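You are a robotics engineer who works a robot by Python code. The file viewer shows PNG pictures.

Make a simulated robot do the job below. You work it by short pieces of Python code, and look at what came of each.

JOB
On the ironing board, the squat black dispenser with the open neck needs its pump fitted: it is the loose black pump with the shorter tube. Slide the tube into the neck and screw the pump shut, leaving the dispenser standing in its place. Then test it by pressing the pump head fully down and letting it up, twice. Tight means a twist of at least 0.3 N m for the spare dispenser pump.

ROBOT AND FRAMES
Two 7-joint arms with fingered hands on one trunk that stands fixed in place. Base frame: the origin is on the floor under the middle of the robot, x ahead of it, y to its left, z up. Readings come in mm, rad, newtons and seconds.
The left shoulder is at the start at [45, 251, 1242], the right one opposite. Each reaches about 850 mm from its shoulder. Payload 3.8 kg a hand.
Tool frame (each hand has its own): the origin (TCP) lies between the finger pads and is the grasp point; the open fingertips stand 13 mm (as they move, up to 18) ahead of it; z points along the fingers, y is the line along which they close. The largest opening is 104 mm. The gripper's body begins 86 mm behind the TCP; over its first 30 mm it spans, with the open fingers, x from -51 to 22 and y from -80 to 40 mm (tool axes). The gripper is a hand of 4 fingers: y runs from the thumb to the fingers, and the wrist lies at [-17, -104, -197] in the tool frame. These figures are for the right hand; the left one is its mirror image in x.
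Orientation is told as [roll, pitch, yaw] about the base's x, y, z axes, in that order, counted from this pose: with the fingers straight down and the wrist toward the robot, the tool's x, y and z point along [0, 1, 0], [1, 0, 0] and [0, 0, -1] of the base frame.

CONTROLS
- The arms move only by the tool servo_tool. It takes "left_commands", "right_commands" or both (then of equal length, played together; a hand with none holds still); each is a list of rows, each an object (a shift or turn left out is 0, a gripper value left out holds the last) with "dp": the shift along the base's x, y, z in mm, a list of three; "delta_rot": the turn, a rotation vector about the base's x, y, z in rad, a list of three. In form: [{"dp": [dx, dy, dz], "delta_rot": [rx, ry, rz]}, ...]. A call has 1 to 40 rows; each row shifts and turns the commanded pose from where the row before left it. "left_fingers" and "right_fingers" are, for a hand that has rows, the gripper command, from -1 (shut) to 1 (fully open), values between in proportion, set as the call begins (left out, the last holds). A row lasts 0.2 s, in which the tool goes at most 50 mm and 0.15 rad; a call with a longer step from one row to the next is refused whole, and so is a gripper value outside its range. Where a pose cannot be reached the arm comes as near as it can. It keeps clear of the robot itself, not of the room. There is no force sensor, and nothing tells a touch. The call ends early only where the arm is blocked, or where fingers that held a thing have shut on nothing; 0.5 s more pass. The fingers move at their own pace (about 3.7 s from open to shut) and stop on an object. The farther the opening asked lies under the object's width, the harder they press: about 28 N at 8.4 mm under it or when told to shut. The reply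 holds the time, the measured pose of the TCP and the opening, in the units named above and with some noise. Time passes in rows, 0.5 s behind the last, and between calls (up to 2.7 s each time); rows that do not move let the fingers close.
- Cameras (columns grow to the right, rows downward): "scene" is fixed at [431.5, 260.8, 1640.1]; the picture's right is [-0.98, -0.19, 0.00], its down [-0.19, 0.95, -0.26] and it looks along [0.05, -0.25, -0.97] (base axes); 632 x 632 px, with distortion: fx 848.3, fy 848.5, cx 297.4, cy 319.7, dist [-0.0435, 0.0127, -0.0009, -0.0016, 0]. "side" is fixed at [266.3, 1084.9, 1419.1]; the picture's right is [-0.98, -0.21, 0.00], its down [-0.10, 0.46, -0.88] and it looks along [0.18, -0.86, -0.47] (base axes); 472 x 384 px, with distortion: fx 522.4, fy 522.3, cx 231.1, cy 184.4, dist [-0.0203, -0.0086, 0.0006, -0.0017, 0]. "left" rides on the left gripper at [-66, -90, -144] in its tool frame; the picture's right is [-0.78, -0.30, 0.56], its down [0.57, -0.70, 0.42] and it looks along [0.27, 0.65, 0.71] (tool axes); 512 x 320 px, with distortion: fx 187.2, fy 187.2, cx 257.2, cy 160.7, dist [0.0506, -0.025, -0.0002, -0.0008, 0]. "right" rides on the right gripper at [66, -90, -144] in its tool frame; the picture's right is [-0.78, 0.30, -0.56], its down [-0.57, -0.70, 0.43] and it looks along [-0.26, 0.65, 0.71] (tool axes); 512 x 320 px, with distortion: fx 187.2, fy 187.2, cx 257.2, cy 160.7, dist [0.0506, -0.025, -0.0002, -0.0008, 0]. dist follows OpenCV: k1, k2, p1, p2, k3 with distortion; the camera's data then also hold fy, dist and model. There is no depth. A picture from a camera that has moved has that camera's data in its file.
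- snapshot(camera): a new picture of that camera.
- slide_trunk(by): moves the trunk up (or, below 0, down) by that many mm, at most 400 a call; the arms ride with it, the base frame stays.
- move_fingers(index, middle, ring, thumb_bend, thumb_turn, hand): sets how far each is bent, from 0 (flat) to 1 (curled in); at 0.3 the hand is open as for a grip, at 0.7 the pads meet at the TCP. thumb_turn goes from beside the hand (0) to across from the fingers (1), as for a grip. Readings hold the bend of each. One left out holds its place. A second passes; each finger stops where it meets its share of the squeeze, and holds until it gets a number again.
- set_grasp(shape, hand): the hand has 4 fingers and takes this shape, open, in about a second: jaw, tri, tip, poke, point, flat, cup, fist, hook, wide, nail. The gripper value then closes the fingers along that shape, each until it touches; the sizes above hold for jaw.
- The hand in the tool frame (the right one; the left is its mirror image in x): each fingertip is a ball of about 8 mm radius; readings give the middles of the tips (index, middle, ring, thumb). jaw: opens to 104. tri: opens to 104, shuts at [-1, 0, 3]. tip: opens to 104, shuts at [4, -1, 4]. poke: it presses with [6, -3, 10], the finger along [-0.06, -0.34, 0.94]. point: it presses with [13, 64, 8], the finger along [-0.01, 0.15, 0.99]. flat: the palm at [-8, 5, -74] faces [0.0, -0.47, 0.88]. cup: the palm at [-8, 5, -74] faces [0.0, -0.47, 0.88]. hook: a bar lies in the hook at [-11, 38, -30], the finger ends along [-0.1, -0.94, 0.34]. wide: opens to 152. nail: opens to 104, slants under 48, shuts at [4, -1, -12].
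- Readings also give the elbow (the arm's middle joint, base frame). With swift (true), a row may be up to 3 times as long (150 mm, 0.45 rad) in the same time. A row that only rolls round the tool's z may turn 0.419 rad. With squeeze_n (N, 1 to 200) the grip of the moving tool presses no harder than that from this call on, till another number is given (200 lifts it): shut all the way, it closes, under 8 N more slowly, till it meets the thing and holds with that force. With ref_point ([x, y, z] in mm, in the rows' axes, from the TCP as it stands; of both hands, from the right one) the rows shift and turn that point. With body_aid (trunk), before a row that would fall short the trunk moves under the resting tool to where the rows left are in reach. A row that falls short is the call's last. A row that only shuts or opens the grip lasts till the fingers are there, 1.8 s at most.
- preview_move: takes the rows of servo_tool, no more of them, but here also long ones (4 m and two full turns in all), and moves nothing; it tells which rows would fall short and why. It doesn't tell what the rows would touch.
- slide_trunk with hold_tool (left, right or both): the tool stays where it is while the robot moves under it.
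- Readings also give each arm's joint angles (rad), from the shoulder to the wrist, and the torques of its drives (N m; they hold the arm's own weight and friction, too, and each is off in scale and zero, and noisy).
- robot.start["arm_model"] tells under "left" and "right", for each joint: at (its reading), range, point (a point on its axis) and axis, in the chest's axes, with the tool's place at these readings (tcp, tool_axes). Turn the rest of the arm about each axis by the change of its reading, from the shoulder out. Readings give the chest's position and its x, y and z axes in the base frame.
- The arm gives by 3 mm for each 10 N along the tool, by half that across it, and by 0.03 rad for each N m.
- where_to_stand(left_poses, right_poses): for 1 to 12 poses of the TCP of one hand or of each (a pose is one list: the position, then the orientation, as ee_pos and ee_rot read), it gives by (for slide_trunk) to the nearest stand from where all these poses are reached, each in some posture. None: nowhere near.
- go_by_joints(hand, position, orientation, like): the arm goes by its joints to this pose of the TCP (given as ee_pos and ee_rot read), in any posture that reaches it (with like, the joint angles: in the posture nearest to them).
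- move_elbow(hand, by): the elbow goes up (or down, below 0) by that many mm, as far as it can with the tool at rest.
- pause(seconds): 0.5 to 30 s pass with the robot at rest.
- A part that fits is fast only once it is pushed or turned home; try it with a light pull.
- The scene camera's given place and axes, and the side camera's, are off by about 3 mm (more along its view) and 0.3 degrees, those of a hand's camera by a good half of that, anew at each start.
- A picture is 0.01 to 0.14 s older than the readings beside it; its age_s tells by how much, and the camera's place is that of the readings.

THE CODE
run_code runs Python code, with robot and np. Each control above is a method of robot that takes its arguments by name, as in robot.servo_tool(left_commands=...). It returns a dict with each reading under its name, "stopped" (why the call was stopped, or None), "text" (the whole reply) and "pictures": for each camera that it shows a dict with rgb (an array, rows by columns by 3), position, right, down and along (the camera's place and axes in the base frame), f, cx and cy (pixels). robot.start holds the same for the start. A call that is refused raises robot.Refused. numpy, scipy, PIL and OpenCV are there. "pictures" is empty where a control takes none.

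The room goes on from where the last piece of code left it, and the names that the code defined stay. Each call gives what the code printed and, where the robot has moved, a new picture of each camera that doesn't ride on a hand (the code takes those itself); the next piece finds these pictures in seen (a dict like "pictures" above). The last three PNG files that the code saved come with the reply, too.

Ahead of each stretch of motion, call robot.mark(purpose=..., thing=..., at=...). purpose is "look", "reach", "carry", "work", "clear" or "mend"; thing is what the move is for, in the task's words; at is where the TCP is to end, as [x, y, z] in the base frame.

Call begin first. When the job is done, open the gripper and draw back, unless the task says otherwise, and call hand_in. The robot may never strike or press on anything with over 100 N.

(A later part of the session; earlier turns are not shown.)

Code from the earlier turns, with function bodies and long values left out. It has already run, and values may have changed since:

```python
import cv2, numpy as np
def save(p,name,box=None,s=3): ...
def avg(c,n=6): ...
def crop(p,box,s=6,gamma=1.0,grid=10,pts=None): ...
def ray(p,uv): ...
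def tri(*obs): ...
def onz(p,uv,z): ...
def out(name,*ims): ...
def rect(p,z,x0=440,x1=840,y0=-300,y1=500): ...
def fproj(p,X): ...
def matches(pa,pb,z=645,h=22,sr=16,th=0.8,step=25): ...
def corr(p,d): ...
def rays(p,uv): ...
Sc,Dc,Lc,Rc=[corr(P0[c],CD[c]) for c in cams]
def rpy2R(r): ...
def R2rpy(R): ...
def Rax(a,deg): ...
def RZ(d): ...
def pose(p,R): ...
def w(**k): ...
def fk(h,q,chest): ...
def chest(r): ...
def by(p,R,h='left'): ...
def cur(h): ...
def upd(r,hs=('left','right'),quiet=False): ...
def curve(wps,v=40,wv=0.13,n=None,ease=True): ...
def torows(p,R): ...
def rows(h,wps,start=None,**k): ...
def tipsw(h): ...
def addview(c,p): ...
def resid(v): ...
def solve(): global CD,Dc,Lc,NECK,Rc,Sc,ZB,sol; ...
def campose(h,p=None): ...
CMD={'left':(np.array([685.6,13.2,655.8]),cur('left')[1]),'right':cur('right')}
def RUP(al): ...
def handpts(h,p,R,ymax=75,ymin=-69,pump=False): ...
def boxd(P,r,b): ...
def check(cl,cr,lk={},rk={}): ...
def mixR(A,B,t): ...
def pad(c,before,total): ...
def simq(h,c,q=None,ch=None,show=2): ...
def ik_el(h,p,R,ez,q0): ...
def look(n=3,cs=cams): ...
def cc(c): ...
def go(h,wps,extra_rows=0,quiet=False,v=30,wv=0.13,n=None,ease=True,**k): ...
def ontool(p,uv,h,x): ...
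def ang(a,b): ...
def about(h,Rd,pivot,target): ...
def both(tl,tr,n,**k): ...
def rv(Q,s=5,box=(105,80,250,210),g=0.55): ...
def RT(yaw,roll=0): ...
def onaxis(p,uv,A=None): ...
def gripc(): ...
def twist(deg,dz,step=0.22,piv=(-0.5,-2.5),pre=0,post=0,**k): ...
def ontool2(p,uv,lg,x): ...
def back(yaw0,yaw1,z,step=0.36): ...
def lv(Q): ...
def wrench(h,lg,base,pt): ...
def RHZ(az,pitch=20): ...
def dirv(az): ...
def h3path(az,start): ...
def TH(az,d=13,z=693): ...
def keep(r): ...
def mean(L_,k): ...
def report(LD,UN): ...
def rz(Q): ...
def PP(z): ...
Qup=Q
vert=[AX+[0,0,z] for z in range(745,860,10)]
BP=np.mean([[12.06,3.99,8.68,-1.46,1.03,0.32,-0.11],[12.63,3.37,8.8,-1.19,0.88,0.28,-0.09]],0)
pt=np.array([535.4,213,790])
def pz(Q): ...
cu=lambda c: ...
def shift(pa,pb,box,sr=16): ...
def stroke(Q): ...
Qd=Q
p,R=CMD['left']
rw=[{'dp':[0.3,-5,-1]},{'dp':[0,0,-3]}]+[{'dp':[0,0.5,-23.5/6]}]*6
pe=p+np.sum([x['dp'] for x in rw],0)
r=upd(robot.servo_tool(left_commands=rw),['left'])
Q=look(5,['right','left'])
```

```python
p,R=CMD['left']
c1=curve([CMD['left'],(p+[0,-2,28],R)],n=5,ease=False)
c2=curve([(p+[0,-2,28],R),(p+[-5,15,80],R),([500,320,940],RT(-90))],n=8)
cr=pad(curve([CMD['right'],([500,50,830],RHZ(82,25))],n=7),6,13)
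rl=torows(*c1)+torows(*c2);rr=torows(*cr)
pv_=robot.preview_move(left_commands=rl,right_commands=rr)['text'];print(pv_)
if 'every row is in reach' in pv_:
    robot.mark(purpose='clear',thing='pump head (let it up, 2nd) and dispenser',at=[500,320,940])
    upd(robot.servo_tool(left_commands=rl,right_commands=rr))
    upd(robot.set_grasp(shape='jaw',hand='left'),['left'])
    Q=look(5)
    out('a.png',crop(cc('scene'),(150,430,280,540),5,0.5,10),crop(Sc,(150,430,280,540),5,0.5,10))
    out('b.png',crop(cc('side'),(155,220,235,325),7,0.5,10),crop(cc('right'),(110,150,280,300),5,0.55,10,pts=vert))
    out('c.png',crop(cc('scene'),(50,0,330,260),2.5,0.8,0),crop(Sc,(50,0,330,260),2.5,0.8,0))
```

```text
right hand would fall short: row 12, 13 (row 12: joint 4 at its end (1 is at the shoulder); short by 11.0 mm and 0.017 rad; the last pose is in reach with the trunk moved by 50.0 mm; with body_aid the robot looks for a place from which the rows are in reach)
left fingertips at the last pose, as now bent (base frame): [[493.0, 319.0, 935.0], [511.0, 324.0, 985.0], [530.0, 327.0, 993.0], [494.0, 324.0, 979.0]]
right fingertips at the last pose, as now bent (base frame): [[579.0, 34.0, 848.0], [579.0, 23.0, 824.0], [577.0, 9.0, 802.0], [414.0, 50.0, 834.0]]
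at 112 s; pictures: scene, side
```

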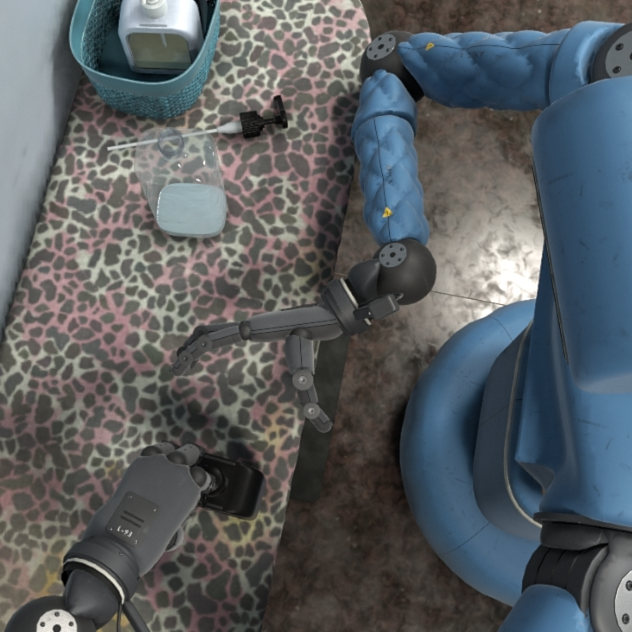

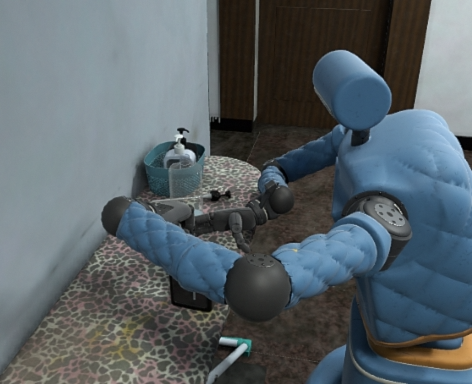

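```python
cr=pad(curve([CMD['right'],([522,65,830],RHZ(84,28))],n=7),6,13);rr=torows(*cr)
pv_=robot.preview_move(left_commands=rl,right_commands=rr)['text'];print(pv_)
if 'every row is in reach' in pv_:
    robot.mark(purpose='clear',thing='pump head (let it up, 2nd) and dispenser',at=[500,320,940])
    upd(robot.servo_tool(left_commands=rl,right_commands=rr))
    upd(robot.set_grasp(shape='jaw',hand='left'),['left'])
    Q=look(5)
    out('a.png',crop(cc('scene'),(150,430,280,540),5,0.5,10),crop(Sc,(150,430,280,540),5,0.5,10))
    out('b.png',crop(cc('side'),(155,220,235,325),7,0.5,10),crop(cc('right'),(110,150,280,300),5,0.55,10,pts=vert))
    out('c.png',crop(cc('scene'),(50,0,330,260),2.5,0.8,0),crop(Sc,(50,0,330,260),2.5,0.8,0))
```

```text
every row is in reach
left fingertips at the last pose, as now bent (base frame): [[493.0, 319.0, 935.0], [511.0, 324.0, 985.0], [530.0, 327.0, 993.0], [494.0, 324.0, 979.0]]
right fingertips at the last pose, as now bent (base frame): [[602.0, 52.0, 848.0], [602.0, 41.0, 825.0], [600.0, 25.0, 804.0], [436.0, 63.0, 835.0]]
t 115.6 stopped None
left [501.0, 319.8, 937.5] [0.001, -0.001, -1.568] w 0.0 q [-0.302, 1.953, 1.271, 1.703, 2.492, -1.625, -0.876] 
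   tq [8.95, 8.49, 7.39, -2.0, 0.64, 0.46, -0.14] el [273.7, 539.5, 999.8] 
   tips [[-6.5, -0.3, 3.3], [10.8, -4.5, -46.3], [29.7, -6.7, -53.9], [-6.0, -3.3, -40.4]] [0.71, 0.93, 0.95, 1.0, 1.0]
right [520.8, 66.7, 831.4] [1.084, -0.002, -0.104] w 152.0 q [1.681, 0.501, -1.229, 2.447, 0.485, -1.318, 2.353] 
   tq [13.42, -0.56, 6.24, -0.73, -0.88, 0.45, -0.02] el [456.5, -380.3, 818.5] 
   tips [[15.2, 82.4, -14.1], [-11.0, 83.4, -12.7], [-37.9, 83.7, -17.5], [-0.2, -84.1, -13.6]] [0.14, 0.16, 0.13, 0.0, 0.96]
t 116.5 stopped None
left [501.0, 319.6, 937.3] [0.001, -0.001, -1.568] w 95.3 q [-0.304, 1.955, 1.271, 1.703, 2.492, -1.625, -0.876] 
   tq [9.26, 8.18, 7.7, -1.96, 0.67, 0.61, -0.09] el [273.7, 539.5, 999.8] 
   tips [[-12.4, 57.8, 3.3], [11.8, 51.6, 4.2], [34.1, 51.1, 2.4], [0.2, -58.3, 1.5]] [0.32, 0.36, 0.35, 0.33, 0.98]
at 117 s; pictures: scene, side, a.png, b.png, c.png
```

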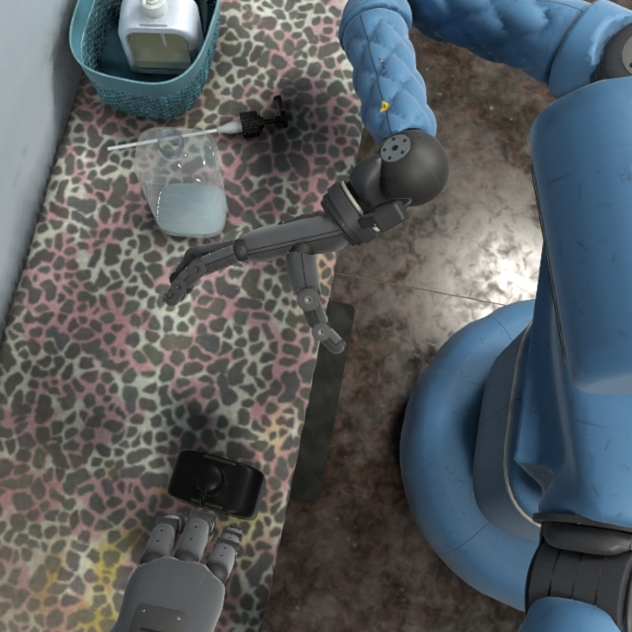

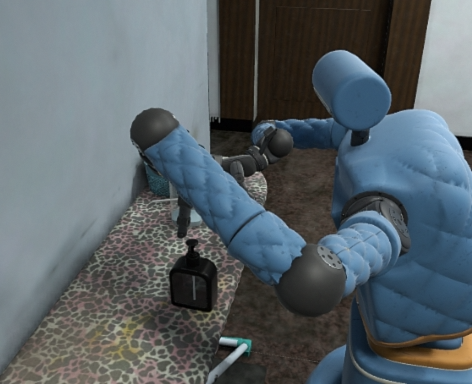

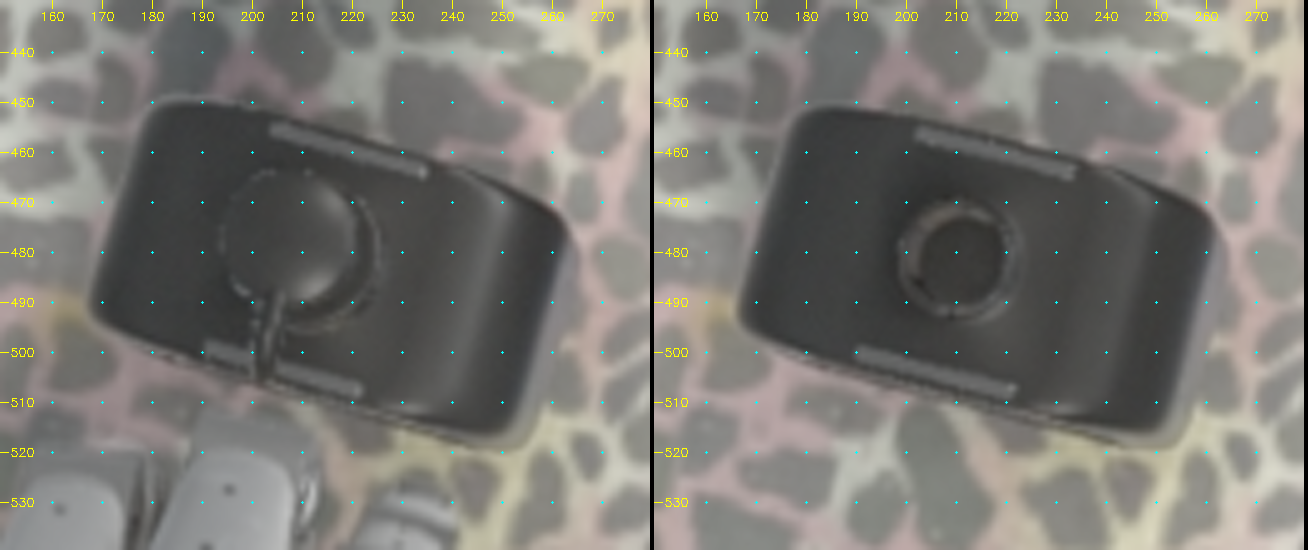

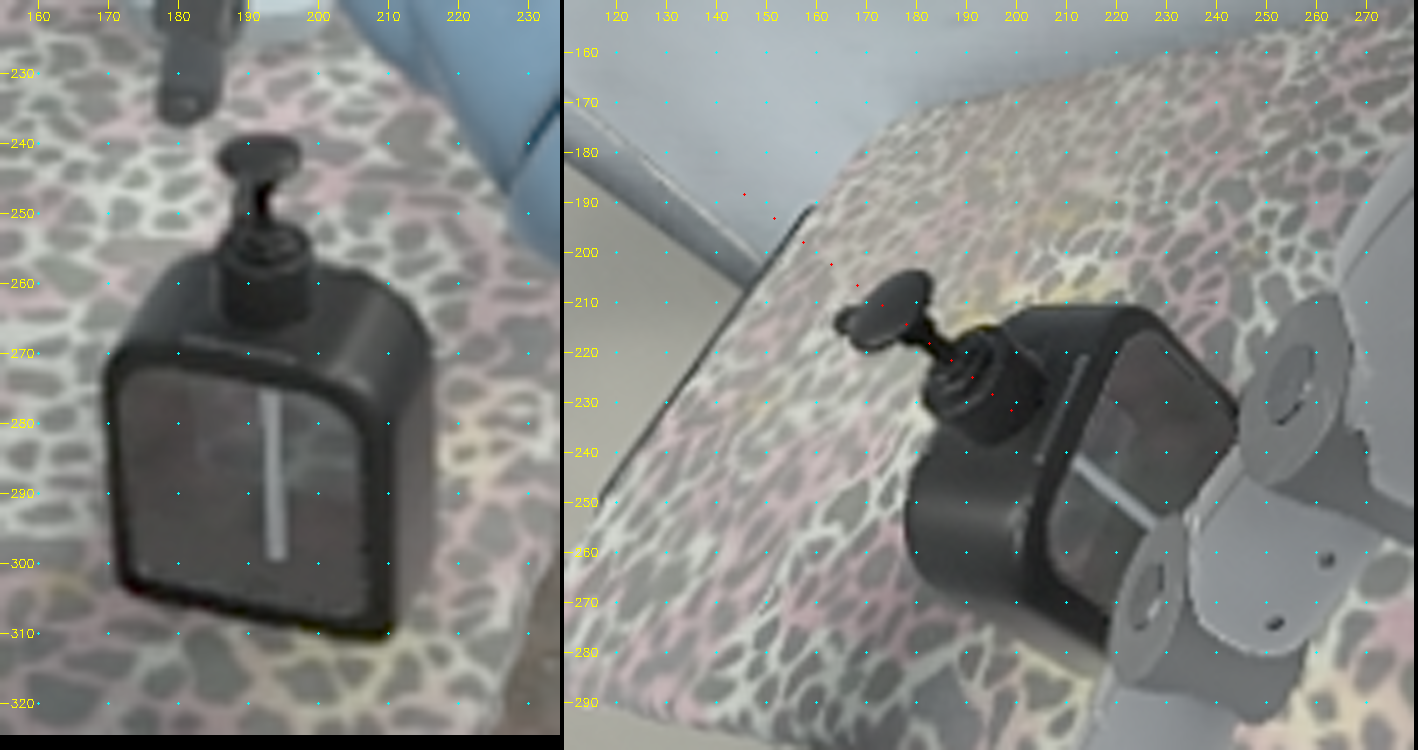

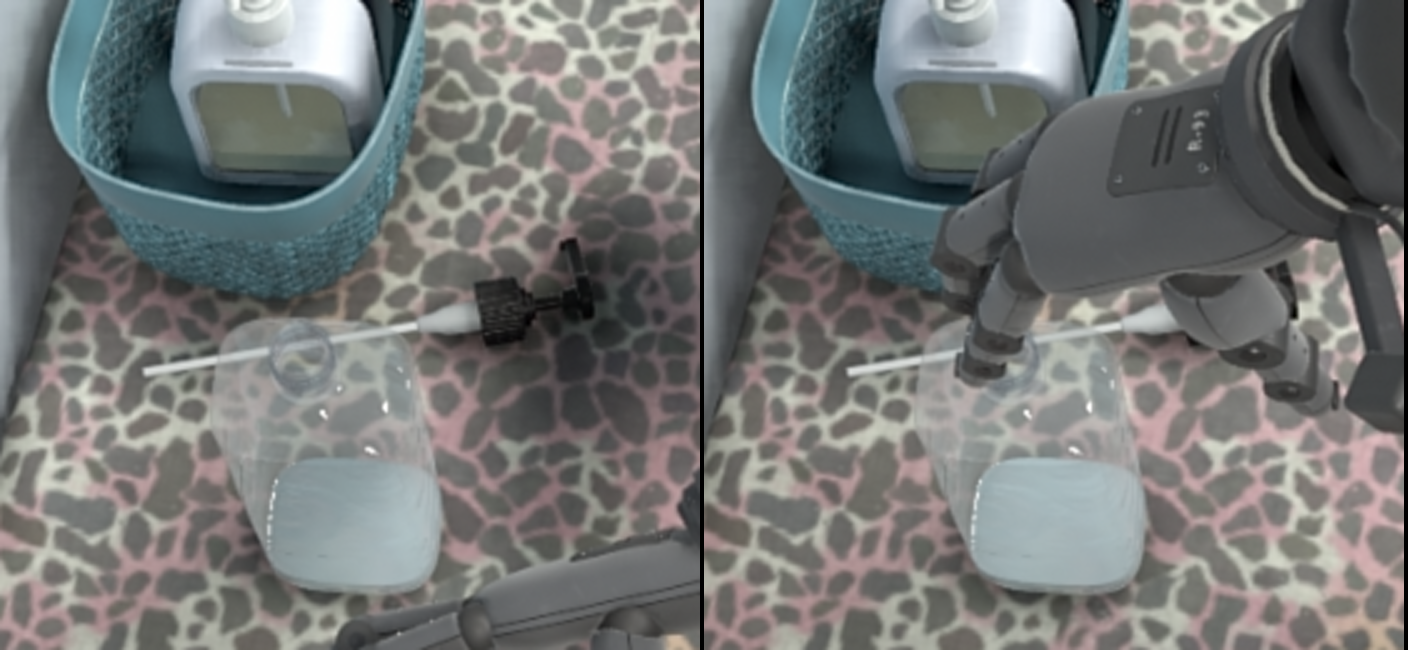

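Request:
hand_in()

```text
Handed in.
```

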